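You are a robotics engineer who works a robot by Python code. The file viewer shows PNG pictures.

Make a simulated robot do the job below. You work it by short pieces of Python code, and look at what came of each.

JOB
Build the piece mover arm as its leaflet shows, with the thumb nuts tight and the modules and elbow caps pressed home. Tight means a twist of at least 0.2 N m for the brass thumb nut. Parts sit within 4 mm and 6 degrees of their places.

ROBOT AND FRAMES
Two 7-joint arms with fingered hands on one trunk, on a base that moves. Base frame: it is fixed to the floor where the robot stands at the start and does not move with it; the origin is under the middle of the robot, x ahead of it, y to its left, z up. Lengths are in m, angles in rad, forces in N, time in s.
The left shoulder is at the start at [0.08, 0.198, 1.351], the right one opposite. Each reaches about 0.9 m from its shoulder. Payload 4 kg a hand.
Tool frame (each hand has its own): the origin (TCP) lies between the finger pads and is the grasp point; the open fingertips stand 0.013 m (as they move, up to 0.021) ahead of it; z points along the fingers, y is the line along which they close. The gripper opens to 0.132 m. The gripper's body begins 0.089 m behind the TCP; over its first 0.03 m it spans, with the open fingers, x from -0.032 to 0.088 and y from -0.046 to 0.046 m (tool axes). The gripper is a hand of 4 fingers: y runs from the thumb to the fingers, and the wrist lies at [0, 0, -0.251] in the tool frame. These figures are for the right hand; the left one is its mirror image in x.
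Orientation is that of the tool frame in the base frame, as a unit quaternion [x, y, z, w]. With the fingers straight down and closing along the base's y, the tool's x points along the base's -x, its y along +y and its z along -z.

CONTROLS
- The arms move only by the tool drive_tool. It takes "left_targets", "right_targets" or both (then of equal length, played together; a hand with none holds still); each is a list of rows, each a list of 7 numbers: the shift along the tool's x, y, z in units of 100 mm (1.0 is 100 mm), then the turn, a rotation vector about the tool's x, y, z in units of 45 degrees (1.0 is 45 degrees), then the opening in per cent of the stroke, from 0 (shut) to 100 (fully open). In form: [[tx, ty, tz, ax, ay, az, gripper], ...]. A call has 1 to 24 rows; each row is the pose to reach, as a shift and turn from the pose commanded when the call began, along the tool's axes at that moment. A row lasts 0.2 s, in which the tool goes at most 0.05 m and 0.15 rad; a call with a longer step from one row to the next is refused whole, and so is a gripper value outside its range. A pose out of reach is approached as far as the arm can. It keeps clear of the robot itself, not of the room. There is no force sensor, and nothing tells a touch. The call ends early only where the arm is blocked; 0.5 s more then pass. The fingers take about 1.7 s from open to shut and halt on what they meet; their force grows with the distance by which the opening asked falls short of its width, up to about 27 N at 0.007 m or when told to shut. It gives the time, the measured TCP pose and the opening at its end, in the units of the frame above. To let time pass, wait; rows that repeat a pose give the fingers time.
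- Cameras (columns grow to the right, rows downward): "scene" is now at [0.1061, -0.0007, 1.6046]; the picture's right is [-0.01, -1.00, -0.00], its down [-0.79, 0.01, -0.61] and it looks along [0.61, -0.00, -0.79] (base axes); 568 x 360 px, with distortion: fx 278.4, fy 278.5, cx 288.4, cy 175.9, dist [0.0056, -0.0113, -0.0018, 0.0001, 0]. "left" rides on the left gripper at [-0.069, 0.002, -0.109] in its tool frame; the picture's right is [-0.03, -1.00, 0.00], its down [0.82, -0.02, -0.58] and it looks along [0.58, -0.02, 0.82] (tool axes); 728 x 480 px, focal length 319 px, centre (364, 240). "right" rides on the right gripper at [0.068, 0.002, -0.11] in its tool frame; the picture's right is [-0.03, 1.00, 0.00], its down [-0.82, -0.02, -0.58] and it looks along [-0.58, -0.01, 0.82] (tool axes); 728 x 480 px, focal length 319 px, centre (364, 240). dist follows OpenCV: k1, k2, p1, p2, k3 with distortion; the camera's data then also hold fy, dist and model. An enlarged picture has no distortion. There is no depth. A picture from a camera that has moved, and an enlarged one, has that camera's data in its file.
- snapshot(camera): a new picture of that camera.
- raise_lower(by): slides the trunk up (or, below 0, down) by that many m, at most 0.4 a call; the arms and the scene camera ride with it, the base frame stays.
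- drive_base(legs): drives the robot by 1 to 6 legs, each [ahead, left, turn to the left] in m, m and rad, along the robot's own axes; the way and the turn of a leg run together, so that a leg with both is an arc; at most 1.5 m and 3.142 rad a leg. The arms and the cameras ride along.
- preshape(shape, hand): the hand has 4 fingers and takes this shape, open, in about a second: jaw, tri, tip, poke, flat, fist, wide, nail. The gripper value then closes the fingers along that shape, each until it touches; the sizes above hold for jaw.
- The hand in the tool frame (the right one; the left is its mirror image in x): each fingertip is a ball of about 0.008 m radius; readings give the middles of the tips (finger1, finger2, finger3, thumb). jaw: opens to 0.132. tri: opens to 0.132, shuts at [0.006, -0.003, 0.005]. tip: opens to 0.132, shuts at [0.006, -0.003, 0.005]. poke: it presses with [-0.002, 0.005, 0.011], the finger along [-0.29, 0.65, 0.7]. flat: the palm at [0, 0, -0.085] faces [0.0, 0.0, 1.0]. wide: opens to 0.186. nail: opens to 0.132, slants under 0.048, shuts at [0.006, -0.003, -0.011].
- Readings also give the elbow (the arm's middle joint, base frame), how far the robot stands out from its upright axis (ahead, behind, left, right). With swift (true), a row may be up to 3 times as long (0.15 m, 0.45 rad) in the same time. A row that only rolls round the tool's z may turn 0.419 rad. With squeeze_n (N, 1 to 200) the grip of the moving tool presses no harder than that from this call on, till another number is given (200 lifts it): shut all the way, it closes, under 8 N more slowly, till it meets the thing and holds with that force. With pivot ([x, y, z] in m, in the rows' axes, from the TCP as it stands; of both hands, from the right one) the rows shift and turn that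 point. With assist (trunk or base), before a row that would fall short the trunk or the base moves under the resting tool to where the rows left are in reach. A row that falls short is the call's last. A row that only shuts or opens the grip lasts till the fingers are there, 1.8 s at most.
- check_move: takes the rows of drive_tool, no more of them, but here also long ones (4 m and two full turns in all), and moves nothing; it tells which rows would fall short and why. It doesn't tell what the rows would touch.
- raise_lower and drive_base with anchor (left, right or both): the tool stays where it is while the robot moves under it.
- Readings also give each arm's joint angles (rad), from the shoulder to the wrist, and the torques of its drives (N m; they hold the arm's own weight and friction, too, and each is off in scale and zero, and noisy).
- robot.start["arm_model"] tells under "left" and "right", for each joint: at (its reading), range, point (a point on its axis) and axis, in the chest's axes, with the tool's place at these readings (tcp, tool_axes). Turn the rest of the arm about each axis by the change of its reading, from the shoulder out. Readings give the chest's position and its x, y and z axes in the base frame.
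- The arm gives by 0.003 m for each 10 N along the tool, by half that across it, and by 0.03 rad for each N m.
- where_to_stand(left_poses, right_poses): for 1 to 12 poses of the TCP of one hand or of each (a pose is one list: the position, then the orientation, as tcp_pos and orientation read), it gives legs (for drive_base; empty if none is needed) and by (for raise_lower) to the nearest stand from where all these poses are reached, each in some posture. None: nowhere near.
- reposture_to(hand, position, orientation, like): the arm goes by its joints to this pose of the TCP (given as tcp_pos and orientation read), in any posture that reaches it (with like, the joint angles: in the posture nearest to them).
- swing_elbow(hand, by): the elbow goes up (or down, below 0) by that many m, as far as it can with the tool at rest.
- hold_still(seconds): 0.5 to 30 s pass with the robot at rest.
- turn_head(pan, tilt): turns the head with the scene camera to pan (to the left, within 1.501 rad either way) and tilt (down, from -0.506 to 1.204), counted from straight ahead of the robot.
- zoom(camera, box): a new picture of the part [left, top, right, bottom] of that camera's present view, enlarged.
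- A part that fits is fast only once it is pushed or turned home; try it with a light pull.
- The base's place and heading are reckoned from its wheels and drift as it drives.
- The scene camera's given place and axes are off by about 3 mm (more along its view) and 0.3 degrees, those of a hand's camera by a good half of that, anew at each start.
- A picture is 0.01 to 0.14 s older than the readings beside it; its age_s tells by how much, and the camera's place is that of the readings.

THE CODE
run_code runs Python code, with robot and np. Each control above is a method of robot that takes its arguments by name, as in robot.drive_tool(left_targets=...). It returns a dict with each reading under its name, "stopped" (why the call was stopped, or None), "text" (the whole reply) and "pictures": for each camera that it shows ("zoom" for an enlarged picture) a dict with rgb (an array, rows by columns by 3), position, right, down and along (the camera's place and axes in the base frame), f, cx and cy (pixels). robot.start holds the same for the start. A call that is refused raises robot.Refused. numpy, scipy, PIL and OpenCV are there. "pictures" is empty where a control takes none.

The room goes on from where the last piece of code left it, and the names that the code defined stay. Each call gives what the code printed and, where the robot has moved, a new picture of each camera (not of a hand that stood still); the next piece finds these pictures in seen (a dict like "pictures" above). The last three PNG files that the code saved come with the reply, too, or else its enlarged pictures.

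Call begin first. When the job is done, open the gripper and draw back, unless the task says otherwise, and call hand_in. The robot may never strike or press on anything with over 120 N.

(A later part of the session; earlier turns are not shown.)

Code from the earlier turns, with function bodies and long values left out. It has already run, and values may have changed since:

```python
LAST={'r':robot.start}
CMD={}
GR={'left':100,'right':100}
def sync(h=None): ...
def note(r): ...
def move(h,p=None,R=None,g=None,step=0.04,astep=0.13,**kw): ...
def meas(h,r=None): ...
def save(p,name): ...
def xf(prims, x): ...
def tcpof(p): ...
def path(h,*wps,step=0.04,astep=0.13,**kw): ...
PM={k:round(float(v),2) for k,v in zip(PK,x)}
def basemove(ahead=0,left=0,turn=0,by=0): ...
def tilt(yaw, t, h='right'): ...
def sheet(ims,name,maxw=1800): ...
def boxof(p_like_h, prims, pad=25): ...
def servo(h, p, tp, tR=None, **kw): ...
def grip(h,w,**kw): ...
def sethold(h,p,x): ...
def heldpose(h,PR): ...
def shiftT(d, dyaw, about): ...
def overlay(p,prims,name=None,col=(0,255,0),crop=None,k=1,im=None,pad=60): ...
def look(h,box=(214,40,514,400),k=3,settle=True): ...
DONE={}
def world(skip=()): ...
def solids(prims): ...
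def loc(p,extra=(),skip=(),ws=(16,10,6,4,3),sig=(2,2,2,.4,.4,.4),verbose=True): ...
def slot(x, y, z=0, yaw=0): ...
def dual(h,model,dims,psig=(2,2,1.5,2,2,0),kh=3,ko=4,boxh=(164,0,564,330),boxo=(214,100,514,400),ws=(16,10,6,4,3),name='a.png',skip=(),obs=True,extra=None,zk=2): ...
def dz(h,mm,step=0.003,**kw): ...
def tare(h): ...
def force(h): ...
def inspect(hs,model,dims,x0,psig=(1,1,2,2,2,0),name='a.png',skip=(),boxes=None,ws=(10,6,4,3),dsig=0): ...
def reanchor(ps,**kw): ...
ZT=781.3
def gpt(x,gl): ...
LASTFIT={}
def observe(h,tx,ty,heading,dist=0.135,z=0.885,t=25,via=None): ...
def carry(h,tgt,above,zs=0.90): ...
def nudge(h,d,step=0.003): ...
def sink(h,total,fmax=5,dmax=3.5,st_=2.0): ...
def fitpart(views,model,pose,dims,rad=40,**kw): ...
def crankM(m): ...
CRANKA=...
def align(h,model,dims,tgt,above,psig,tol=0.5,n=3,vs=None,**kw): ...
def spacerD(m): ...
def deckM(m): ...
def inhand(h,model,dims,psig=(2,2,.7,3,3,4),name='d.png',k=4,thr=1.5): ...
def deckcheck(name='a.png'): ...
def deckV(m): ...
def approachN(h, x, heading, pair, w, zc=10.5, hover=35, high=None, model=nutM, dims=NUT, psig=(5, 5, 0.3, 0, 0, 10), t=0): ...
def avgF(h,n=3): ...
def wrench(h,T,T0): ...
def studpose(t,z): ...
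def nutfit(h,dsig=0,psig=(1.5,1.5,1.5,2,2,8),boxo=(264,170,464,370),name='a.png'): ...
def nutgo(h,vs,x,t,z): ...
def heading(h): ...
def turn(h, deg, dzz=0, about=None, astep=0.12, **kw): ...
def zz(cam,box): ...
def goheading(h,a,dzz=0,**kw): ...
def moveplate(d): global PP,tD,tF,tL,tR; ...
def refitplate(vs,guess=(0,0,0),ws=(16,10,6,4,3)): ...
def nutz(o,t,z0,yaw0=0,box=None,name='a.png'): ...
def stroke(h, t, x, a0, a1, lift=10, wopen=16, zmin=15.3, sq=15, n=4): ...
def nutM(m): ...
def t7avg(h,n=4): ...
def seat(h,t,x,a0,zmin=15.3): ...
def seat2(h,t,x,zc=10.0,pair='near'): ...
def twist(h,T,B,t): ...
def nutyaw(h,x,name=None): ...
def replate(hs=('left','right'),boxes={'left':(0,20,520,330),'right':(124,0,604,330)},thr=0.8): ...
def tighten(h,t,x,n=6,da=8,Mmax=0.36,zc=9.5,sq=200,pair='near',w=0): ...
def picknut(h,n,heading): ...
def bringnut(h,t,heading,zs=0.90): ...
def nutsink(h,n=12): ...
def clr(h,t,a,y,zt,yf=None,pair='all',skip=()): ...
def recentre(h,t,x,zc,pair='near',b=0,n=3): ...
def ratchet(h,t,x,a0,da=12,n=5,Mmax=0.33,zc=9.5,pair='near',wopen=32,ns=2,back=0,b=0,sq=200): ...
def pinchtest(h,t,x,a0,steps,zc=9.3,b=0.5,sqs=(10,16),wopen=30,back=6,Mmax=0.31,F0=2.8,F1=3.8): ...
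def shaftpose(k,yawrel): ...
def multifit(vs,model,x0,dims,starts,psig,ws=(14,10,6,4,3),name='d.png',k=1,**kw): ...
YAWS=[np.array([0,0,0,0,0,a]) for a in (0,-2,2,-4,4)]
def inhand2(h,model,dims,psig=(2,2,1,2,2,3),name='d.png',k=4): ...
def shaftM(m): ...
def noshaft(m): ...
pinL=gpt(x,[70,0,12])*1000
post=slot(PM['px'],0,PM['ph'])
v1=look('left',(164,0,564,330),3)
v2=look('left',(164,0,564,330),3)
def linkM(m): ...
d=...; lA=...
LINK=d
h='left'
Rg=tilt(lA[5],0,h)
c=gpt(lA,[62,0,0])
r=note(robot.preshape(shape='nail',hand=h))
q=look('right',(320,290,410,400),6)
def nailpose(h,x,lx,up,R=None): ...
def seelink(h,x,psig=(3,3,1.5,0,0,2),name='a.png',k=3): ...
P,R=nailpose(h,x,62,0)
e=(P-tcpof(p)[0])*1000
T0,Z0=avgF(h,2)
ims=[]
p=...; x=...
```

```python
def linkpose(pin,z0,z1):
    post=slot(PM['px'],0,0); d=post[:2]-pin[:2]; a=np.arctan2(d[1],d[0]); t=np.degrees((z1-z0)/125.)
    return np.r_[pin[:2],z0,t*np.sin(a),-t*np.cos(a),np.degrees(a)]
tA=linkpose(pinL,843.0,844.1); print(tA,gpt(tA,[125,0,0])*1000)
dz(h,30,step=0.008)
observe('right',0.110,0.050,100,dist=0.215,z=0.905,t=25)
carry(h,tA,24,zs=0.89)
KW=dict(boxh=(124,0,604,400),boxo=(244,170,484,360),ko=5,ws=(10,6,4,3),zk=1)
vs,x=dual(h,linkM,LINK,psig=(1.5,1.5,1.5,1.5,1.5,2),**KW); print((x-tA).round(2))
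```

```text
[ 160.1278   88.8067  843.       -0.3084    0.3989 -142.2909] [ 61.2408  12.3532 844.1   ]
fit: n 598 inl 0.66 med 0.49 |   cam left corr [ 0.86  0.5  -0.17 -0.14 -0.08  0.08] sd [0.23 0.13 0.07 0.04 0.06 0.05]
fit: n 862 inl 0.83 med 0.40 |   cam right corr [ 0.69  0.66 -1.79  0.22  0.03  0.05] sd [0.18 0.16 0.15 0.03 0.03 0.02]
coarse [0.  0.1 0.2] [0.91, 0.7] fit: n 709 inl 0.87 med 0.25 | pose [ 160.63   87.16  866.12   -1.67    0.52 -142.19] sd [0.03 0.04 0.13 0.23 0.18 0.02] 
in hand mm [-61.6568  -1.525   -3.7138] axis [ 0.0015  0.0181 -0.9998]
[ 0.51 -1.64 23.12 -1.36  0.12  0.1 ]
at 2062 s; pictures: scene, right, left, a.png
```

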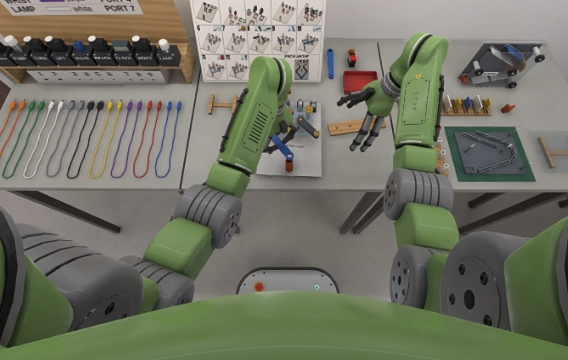

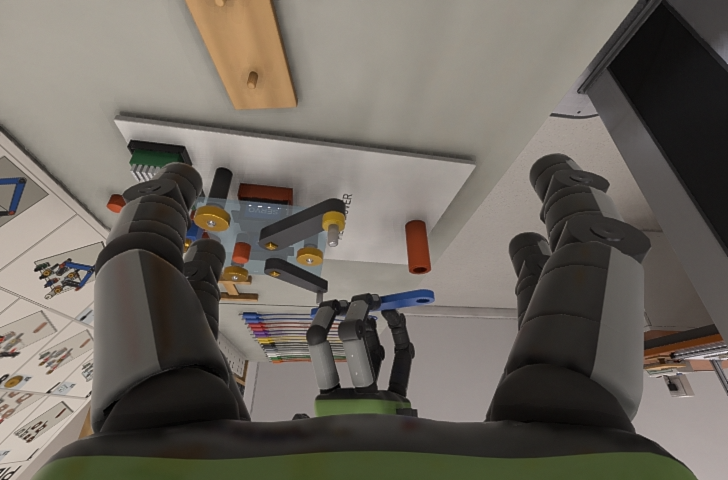

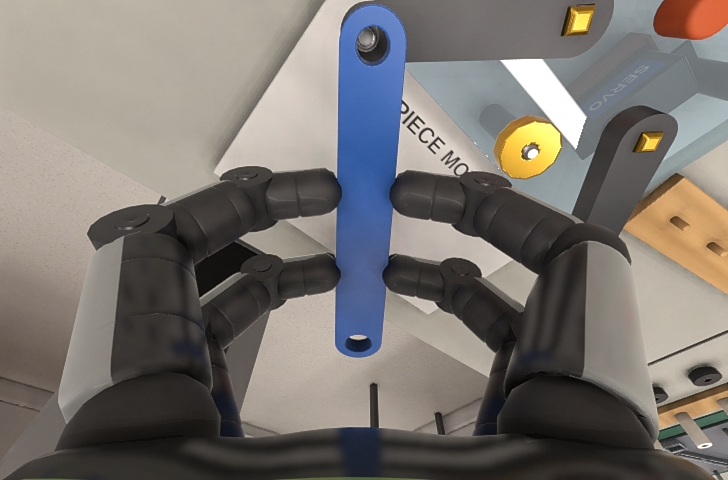

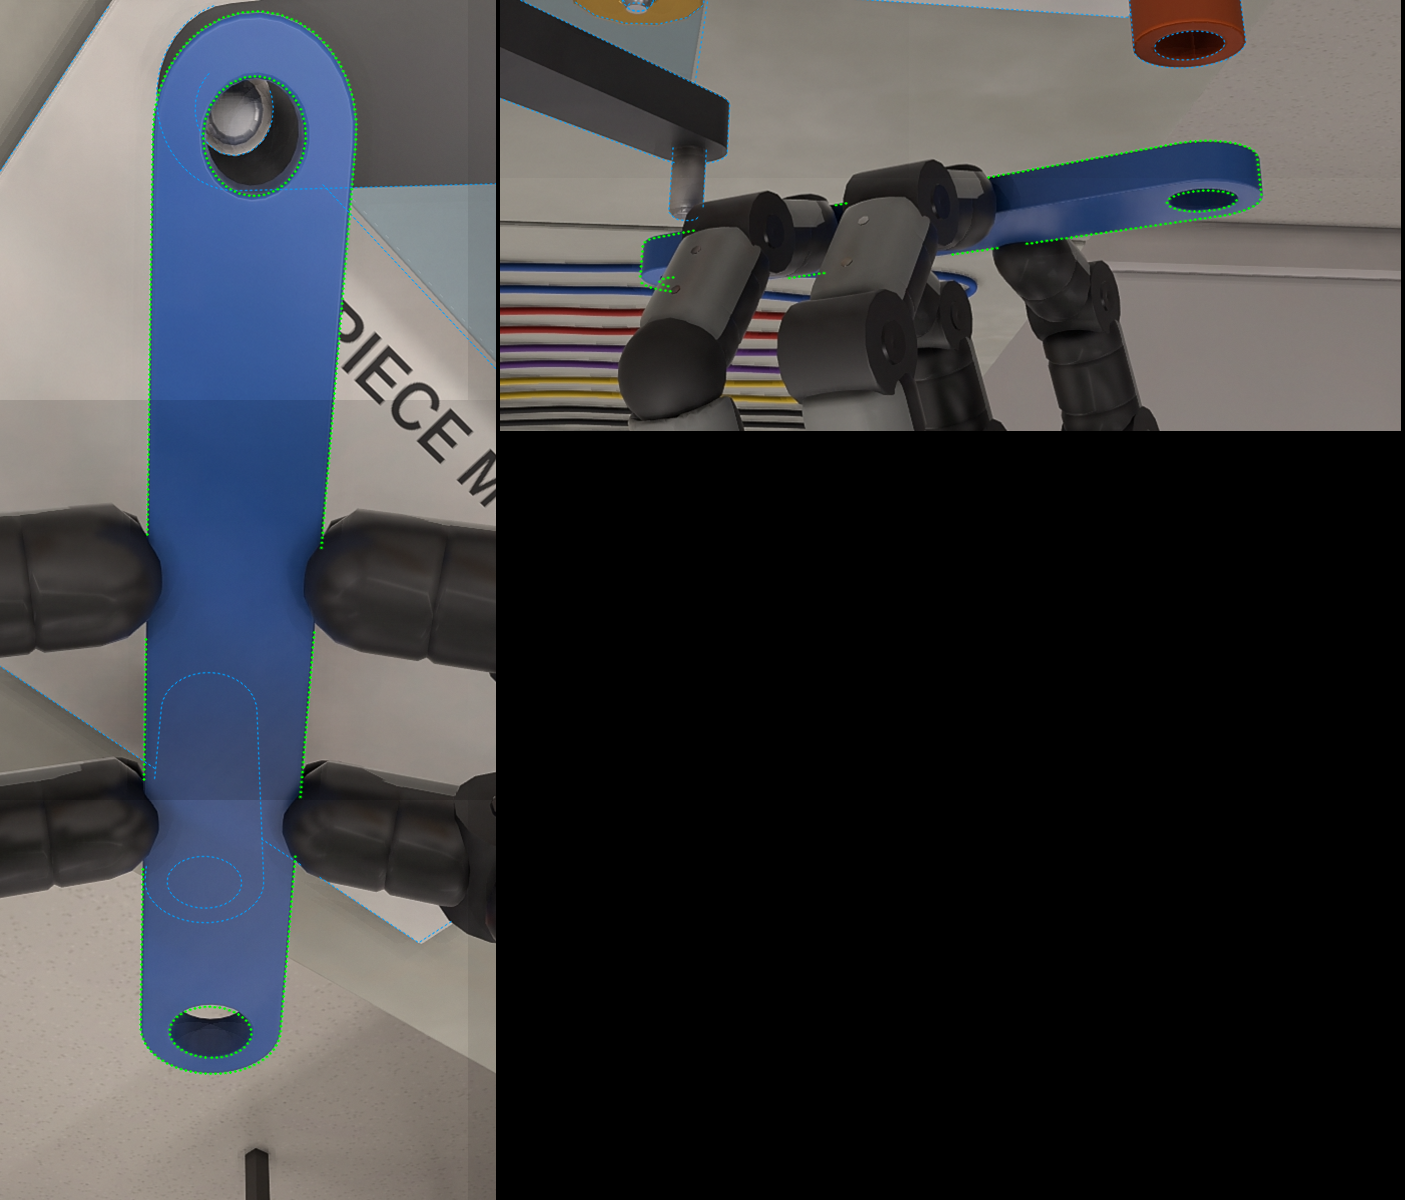

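```python
pt=gpt(DONE['crL'][2],[70,0,28])*1000; print(pt)
tA=linkpose(pt,843.0,844.1)
vs,x=align(h,linkM,LINK,tA,18.3,(1.5,1.5,1.5,1.5,1.5,2),tol=0.5,n=4,vs=vs,**KW)
```

```text
[160.1627  89.1818 858.5396]
fit: n 543 inl 0.70 med 0.70 |   cam left corr [-1.01  1.35  0.32 -0.17  0.37  0.15] sd [0.2  0.16 0.07 0.05 0.05 0.05]
fit: n 854 inl 0.83 med 0.39 |   cam right corr [ 0.6   0.68 -1.81  0.22  0.07  0.11] sd [0.18 0.16 0.14 0.03 0.03 0.02]
coarse [ 0.1 -0.  -0.1] [0.95, 0.84] fit: n 693 inl 0.86 med 0.28 | pose [ 159.13   90.6   861.56    0.21    0.47 -142.  ] sd [0.04 0.04 0.16 0.27 0.21 0.02] 
in hand mm [-61.6     -1.4468  -3.8453] axis [ 0.0045  0.007  -1.    ]
>> to target [-1.03  1.42 18.56  0.52  0.07  0.17]
fit: n 553 inl 0.65 med 0.35 |   cam left corr [ 0.44  0.34  0.59 -0.17 -0.14  0.08] sd [0.25 0.12 0.08 0.04 0.07 0.05]
fit: n 850 inl 0.83 med 0.41 |   cam right corr [ 0.7   0.68 -1.79  0.22  0.03  0.06] sd [0.18 0.16 0.15 0.03 0.03 0.02]
coarse [0.1 0.1 0.3] [0.96, 0.82] fit: n 703 inl 0.82 med 0.19 | pose [ 160.1    88.11  860.71   -0.71    0.68 -142.28] sd [0.03 0.03 0.11 0.21 0.17 0.02] 
in hand mm [-61.6137  -1.5319  -3.7179] axis [-0.0014  0.0187 -0.9998]
>> to target [-0.07 -1.08 17.71 -0.4   0.29 -0.11]
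fit: n 544 inl 0.71 med 0.62 |   cam left corr [ 0.36  1.71  0.15 -0.25  0.17  0.16] sd [0.27 0.14 0.08 0.05 0.07 0.05]
fit: n 852 inl 0.83 med 0.40 |   cam right corr [ 0.54  0.65 -1.77  0.22  0.08  0.11] sd [0.18 0.16 0.15 0.03 0.03 0.02]
coarse [-0.   0.  -0.4] [0.92, 0.88] fit: n 695 inl 0.89 med 0.28 | pose [ 159.97   89.54  862.08   -0.21    0.14 -142.13] sd [0.03 0.04 0.14 0.27 0.21 0.02] 
in hand mm [-61.5917  -1.4708  -3.9657] axis [ 0.0049  0.0101 -0.9999]
>> to target [-0.19  0.36 19.08  0.1  -0.26  0.04]
at 2066 s; pictures: scene, left, a.png
```

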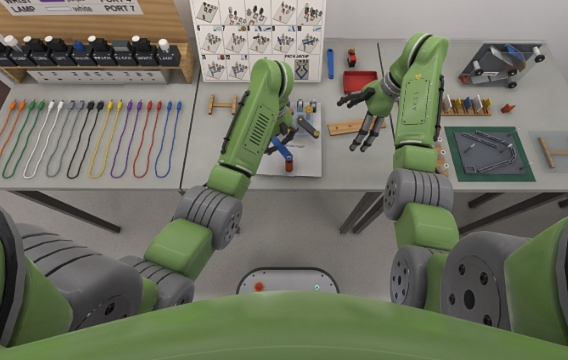

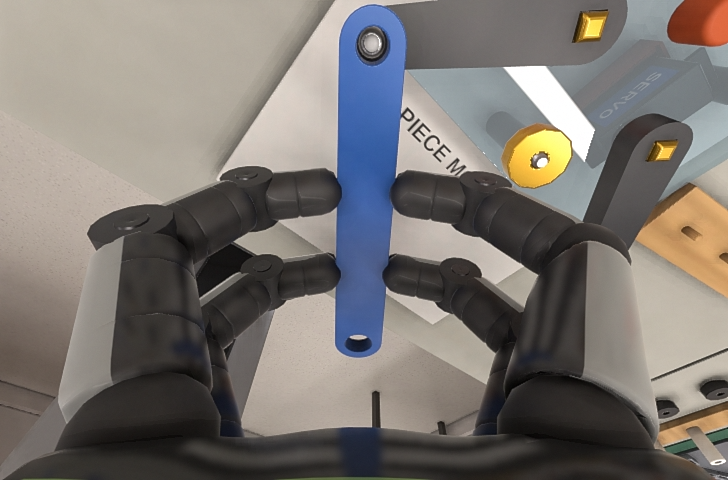

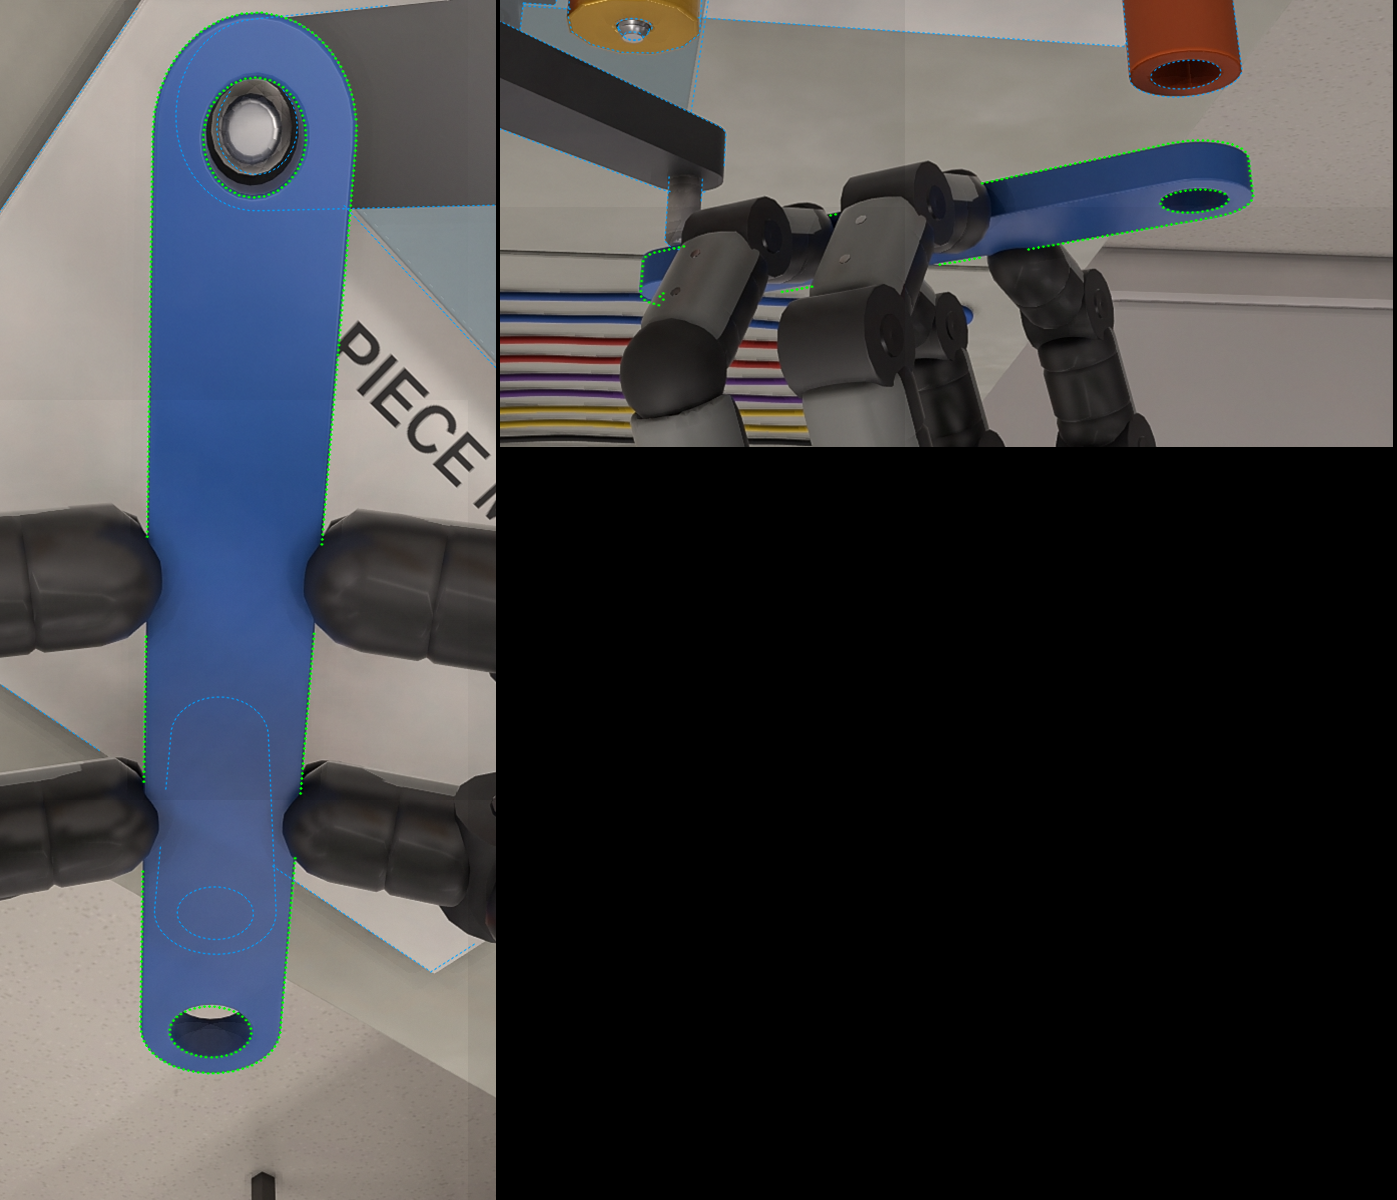

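```python
tare(h); done=sink(h,9,fmax=1.8,dmax=1.5,st_=1.5); print(force(h).round(1))
vs,x=dual(h,linkM,LINK,psig=(1.5,1.5,2.5,2,2,2),**KW); e=x-tA; print(e.round(2))
if e[2]<12 and np.abs(e[3:5]).max()<2:
    sink(h,e[2]-1.5,fmax=1.8,dmax=1.5,st_=1.5)
    vs,x=dual(h,linkM,LINK,psig=(1.5,1.5,2.5,2,2,2),**KW); e=x-tA; print(e.round(2),'big end to post',(gpt(x,[125,0,0])*1000-post[:3]).round(2))
```

```text
1.5:lag-0.6,F0.1  3.0:lag1.1,F0.8  4.5:lag0.4,F0.6  6.0:lag0.8,F0.3  7.5:lag0.7,F0.4  9.0:lag-0.7,F0.3  
[-1.   0.7  0.3]
fit: n 503 inl 0.72 med 0.47 |   cam left corr [-0.57  1.96  0.59 -0.16  0.37  0.1 ] sd [0.18 0.12 0.07 0.04 0.06 0.05]
fit: n 835 inl 0.83 med 0.39 |   cam right corr [ 0.68  0.71 -1.77  0.23  0.03  0.05] sd [0.18 0.16 0.15 0.03 0.03 0.02]
coarse [ 0.3  0.1 -0.1] [0.95, 0.85] fit: n 689 inl 0.86 med 0.27 | pose [ 159.67   89.74  852.62   -0.19   -0.01 -142.03] sd [0.04 0.04 0.14 0.28 0.21 0.02] 
in hand mm [-61.6315  -1.5076  -3.8731] axis [ 0.0059  0.0079 -1.    ]
[-0.49  0.56  9.62  0.12 -0.41  0.14]
1.5:lag0.2,F0.2  3.0:lag1.5,F0.8  4.5:lag0.7,F0.7  6.0:lag0.8,F0.9  7.5:lag0.7,F0.9  8.1:lag0.9,F0.8  
fit: n 511 inl 0.66 med 0.55 |   cam left corr [ 0.77  1.04  0.26 -0.16 -0.05 -0.09] sd [0.17 0.1  0.08 0.04 0.05 0.06]
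fit: n 793 inl 0.82 med 0.37 |   cam right corr [ 0.69  0.72 -1.76  0.23  0.03  0.05] sd [0.19 0.16 0.15 0.03 0.03 0.03]
coarse [ 0. -0.  0.] [0.95, 0.82] fit: n 689 inl 0.87 med 0.27 | pose [ 160.2    89.12  844.94   -0.14    0.03 -142.09] sd [0.04 0.04 0.15 0.31 0.24 0.02] 
in hand mm [-61.6385  -1.5361  -3.9973] axis [ 0.0063  0.0154 -0.9999]
[ 0.04 -0.06  1.94  0.17 -0.37  0.08] big end to post [0.98 0.46 1.05]
at 2073 s; pictures: scene, left, a.png
```

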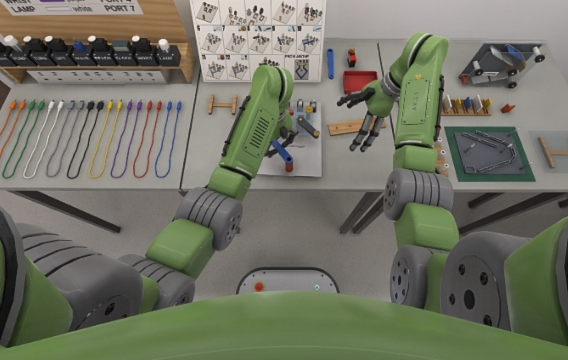

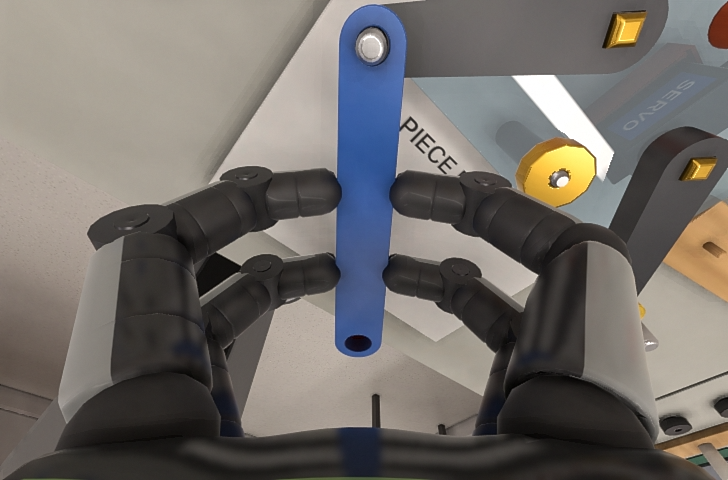

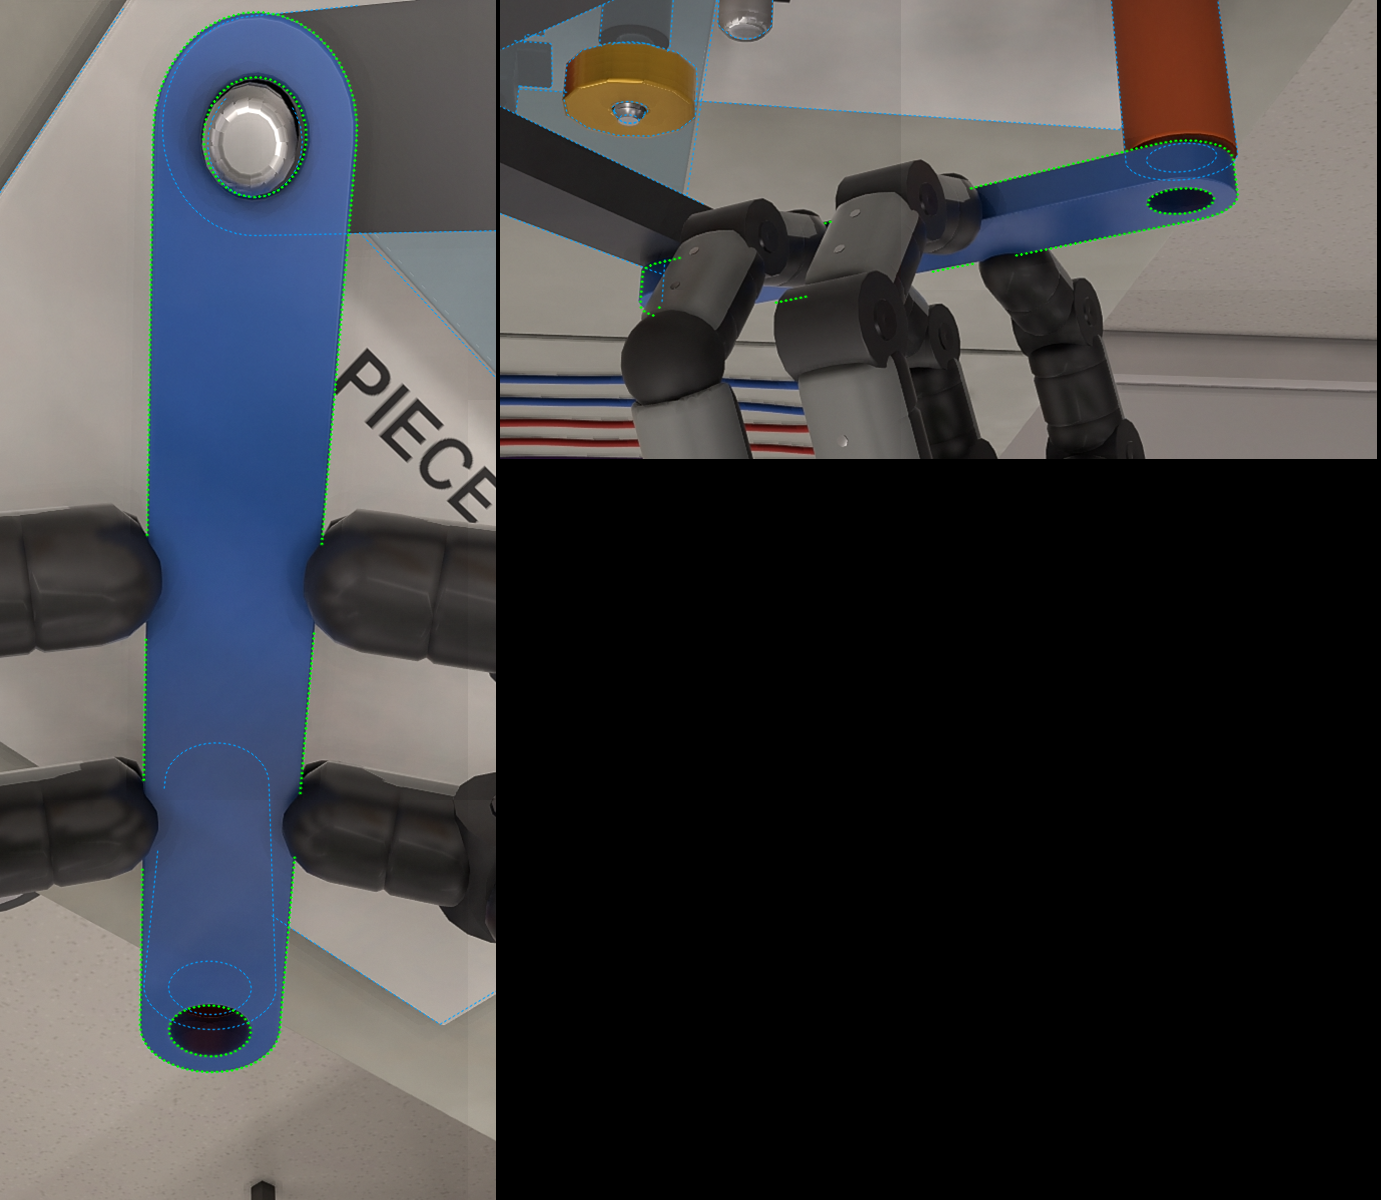

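```python
nudge(h,[-0.95,-0.5,-0.6]); note(robot.hold_still(seconds=0.5)); print(force(h).round(1))
vs,x=dual(h,linkM,LINK,psig=(1.5,1.5,2.5,2,2,2),**KW); e=(gpt(x,[125,0,0])*1000-post[:3]); print((x-tA).round(2),'big end to post',e.round(2))
sink(h,min(2.0,max(e[2],x[2]-842.7)+0.4),fmax=1.8,dmax=1.0,st_=0.8)
print(grip(h,32,squeeze_n=200)); dz(h,12,step=0.004); dz(h,30,step=0.01)
old=DONE.pop('crL')
vs,x,_=inspect(['left','right'],linkM,LINK,tA,psig=(1,1,1.5,2,2,2),boxes={'left':(124,0,604,360),'right':(244,170,484,360)}); print((x-tA).round(2),'big end to post',(gpt(x,[125,0,0])*1000-post[:3]).round(2))
DONE['lkA']=(linkM,LINK,x.copy())
for v in vs: v['occ']=v['occ']+solids(xf(linkM(LINK),x))
y,_=fitpart(vs,crankM,old[2],CRANKA,psig=(.7,.7,.5,1,1,1.5),dsig=0,csig=(0,0),ws=(8,6,4,3),name=None,rad=0); print((y-old[2]).round(2)); DONE['crL']=(crankM,CRANKA,y)
```

```text
[-0.1  0.   0.1]
fit: n 511 inl 0.70 med 0.29 |   cam left corr [ 1.45  0.88  0.53 -0.24 -0.29 -0.04] sd [0.12 0.08 0.06 0.03 0.04 0.05]
fit: n 794 inl 0.82 med 0.39 |   cam right corr [ 0.71  0.69 -1.77  0.23  0.02  0.05] sd [0.19 0.16 0.15 0.03 0.03 0.03]
coarse [-0.1  0.   0.1] [0.96, 0.84] fit: n 692 inl 0.83 med 0.28 | pose [ 159.76   88.78  843.84    1.14    1.04 -142.37] sd [0.04 0.05 0.14 0.32 0.25 0.02] 
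in hand mm [-61.6626  -1.3581  -4.1079] axis [ 0.0077 -0.0106 -0.9999]
[-0.4  -0.4   0.84  1.45  0.64 -0.2 ] big end to post [ 0.17  0.59 -0.02]
0.8:lag0.4,F1.0  1.5:lag1.4,F3.3  
0.0305
fit: n 717 inl 0.55 med 0.66 |   cam left corr [-1.06  2.08 -0.16  0.02  0.35 -0.07] sd [0.21 0.19 0.08 0.05 0.05 0.04]
fit: n 589 inl 0.81 med 0.35 |   cam right corr [ 0.5   0.6  -1.67  0.2   0.11  0.13] sd [0.27 0.22 0.21 0.04 0.05 0.04]
coarse [-0.9 -0.  -0.6] [0.87, 0.82] fit: n 871 inl 0.89 med 0.32 | pose [ 159.24   88.88  841.87   -2.01   -0.41 -142.17] sd [0.04 0.04 0.09 0.23 0.19 0.02] 
[-0.92 -0.3  -1.13 -1.7  -0.81 -0.  ] big end to post [-0.1   0.39 -0.29]
fit: n 497 inl 0.73 med 0.30 | pose [207.77  37.55 831.53  -1.68   0.64 133.52] sd [0.05 0.05 0.06 0.18 0.2  0.04] 
[-0.29  0.   -0.1  -0.34  0.51  0.27]
at 2081 s; pictures: scene, left
```

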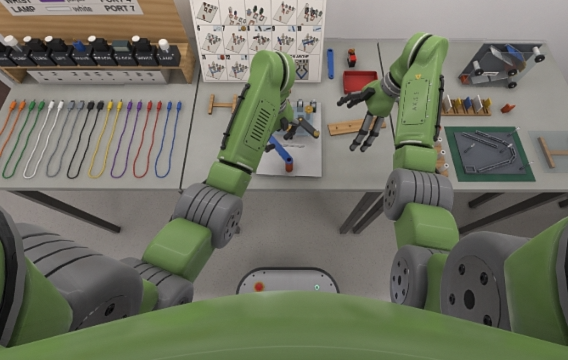

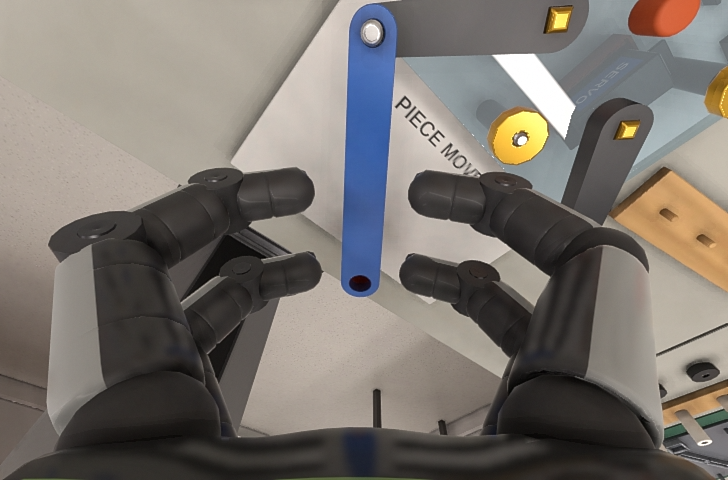

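```python
dz('left',40,step=0.015)
path('left',([0.055,0.21,0.935],tilt(-90,0,'left'),None))
note(robot.preshape(shape='jaw',hand='left')); GR['left']=100; sync('left')
path('right',([0.13,-0.16,0.935],None,None),([0.065,-0.15,0.935],tilt(20,0,'right'),None))
basemove(ahead=0.225)
ps=[look('right',(250,0,728,260),2),look('left',(100,100,560,400),2,settle=False)]
qs=reanchor(ps); sync(); sheet([overlay(q,world()) for q in qs],'a.png')
h='right'
move(h,[0.37,-0.17,0.92],tilt(0,15,h))
w1=look(h,(104,60,624,400),3); save(w1,'b.png')
```

```text
base in T [-0.1677  0.0089  0.    ] 1.2377663431881167 chest z 1.3244
fit: n 896 inl 0.43 med 0.70 |   cam right corr [-2.33 -2.37 -0.21  0.09  0.01  0.06] sd [0.41 0.55 0.39 0.11 0.1  0.07]
fit: n 746 inl 0.90 med 0.42 |   cam left corr [-3.52  3.18  0.83  0.12 -0.21  0.2 ] sd [0.57 0.44 0.37 0.07 0.09 0.06]
shift [[-1.382  -2.8952 -1.3054]
 [-3.8827 -2.9529  1.0168]] [[ 0.0108  0.0941 -0.0437]
 [ 0.1175  0.0595 -0.2869]]
at 2093 s; pictures: scene, right, left, a.png, b.png
```

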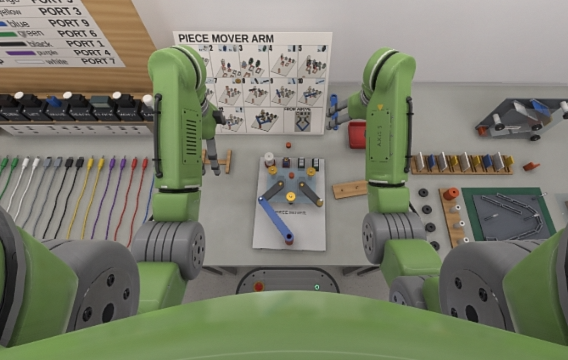

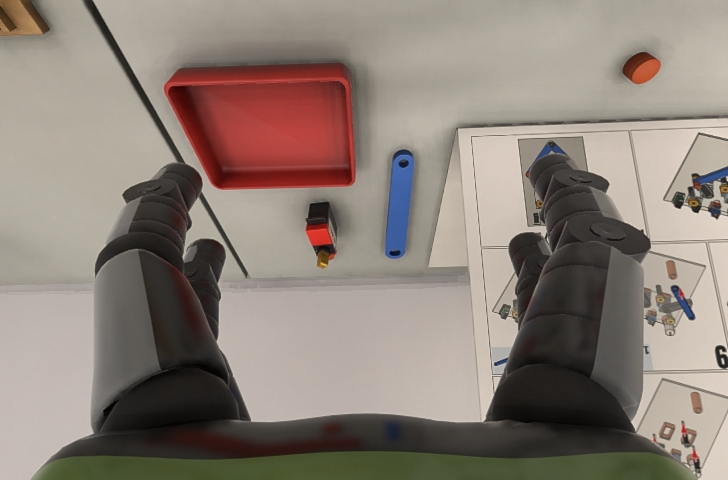

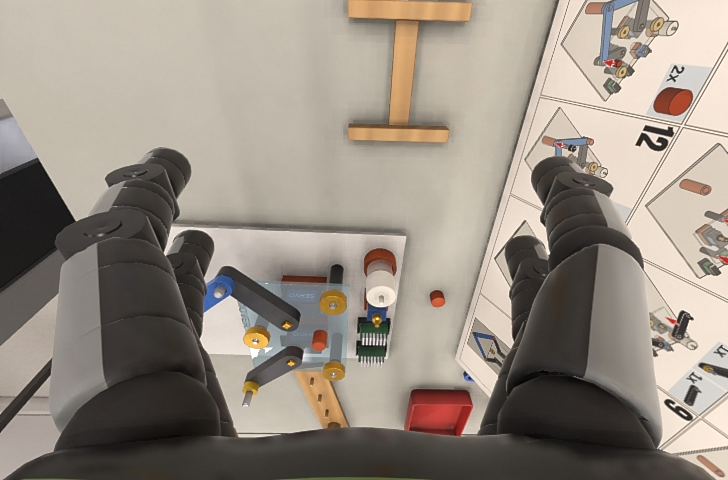

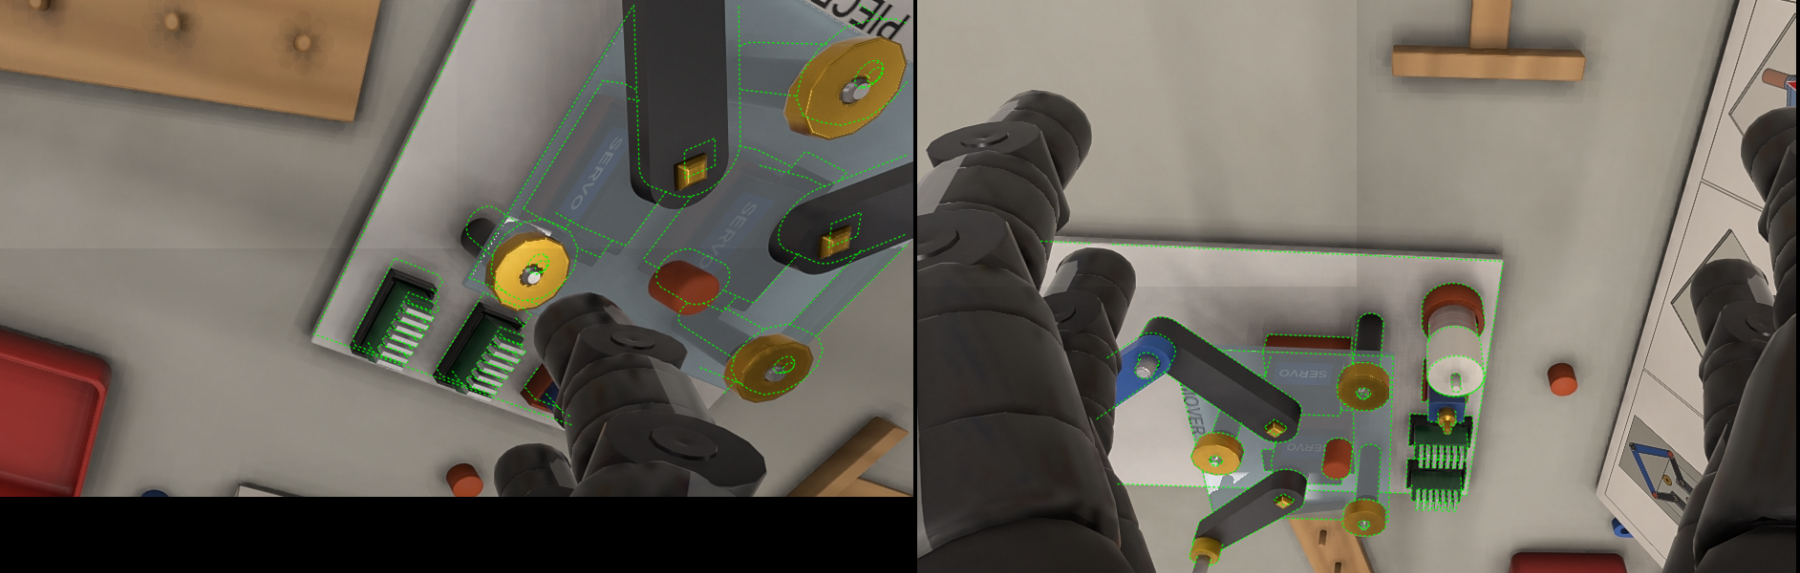

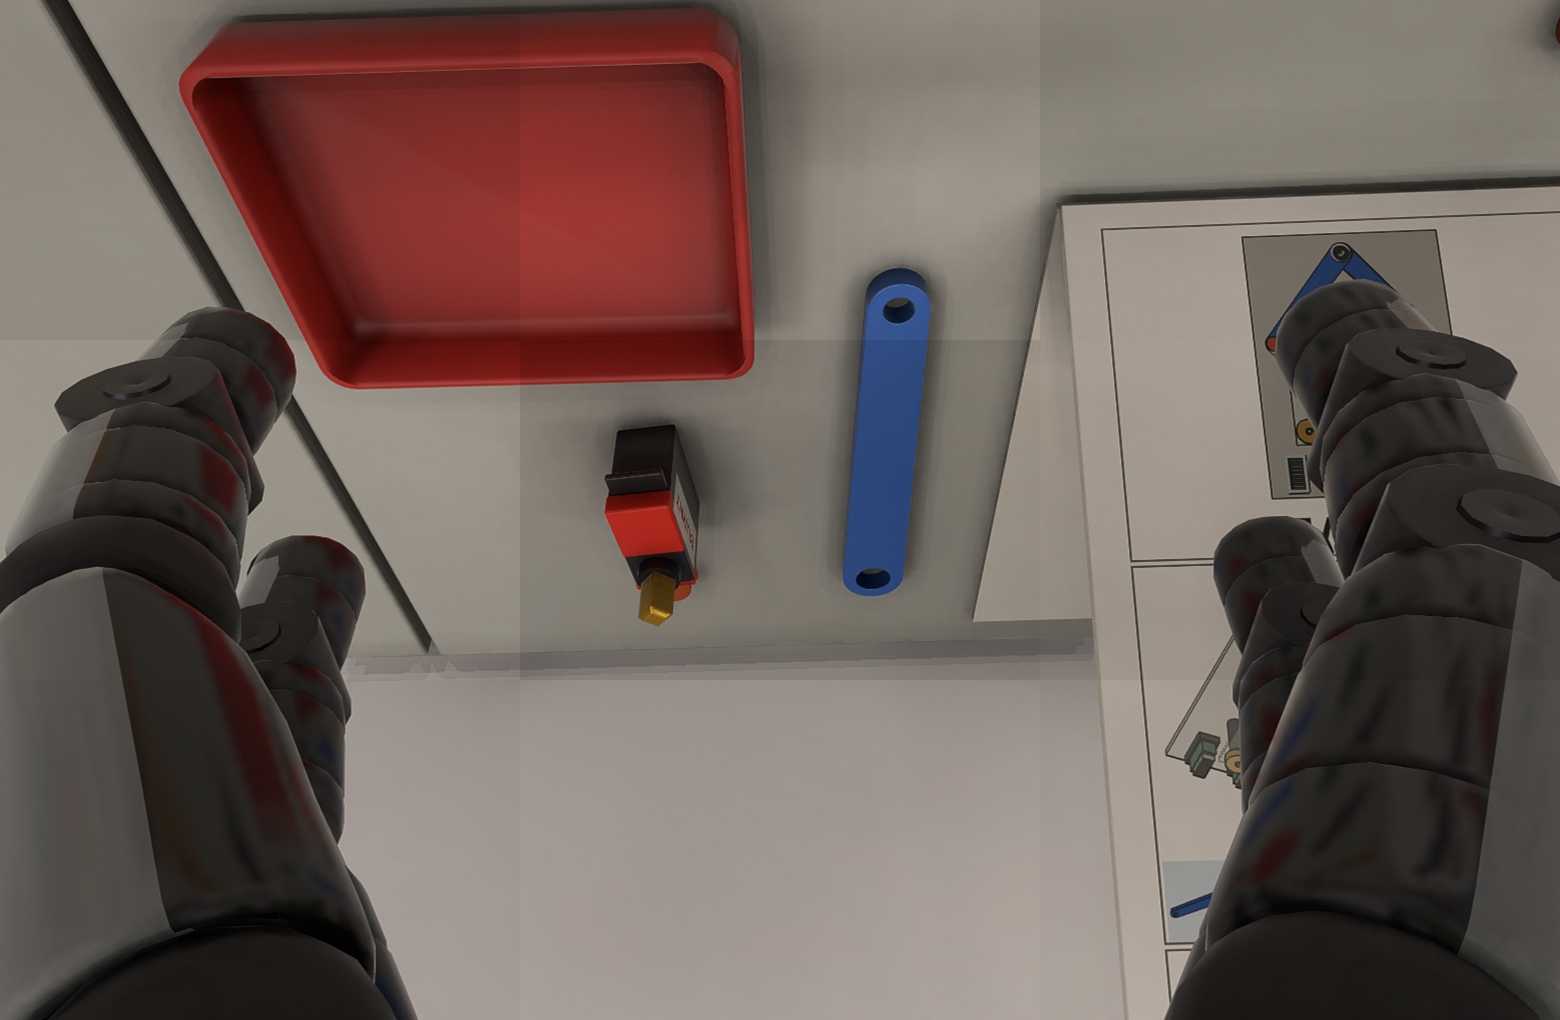

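```python
move(h,[0.33,-0.19,0.925],tilt(90,20,h))
def reanchor2(ps):
    ds=[];ys=[];ab=[];qs=[]
    for p in ps:
        q=loc(p,ws=(30,22,16,10,6,4,3),sig=(6,6,1,.2,.2,.4)); qs.append(q)
        if LASTFIT['inl']<0.6: continue
        (P0,R0),(P1,R1)=tcpof(p),tcpof(q); ds.append(P1-P0); ys.append(np.degrees((R1*R0.inv()).as_rotvec())); ab.append(P0)
    print('shift',np.array(ds)*1000,np.array(ys)); shiftT(np.mean(ds,0),np.mean(ys,0)[2],np.mean(ab,0)); return qs
ps=[look('right',(164,60,704,400),2),look('left',(100,100,560,400),2,settle=False)]
qs=reanchor2(ps); sync(); sheet([overlay(q,world()) for q in qs],'a.png')
move(h,[0.37,-0.17,0.92],tilt(0,15,h)); w1=look(h,(104,60,624,400),3)
move(h,[0.46,-0.26,0.92],tilt(65,15,h)); w2=look(h,(104,60,624,400),3); save(w2,'b.png')
```

```text
fit: n 677 inl 0.90 med 0.39 |   cam right corr [1.52 0.33 0.82 0.1  0.03 0.06] sd [0.49 0.6  0.45 0.09 0.08 0.05]
fit: n 760 inl 0.92 med 0.41 |   cam left corr [-1.21  1.47  0.22  0.15 -0.12  0.15] sd [0.63 0.45 0.4  0.08 0.1  0.06]
shift [[-1.591   0.7487 -0.3795]
 [-1.4362 -1.0779  0.4886]] [[-0.103   0.0677 -0.0056]
 [ 0.1488  0.0165 -0.1911]]
at 2104 s; pictures: scene, right, a.png, b.png
```

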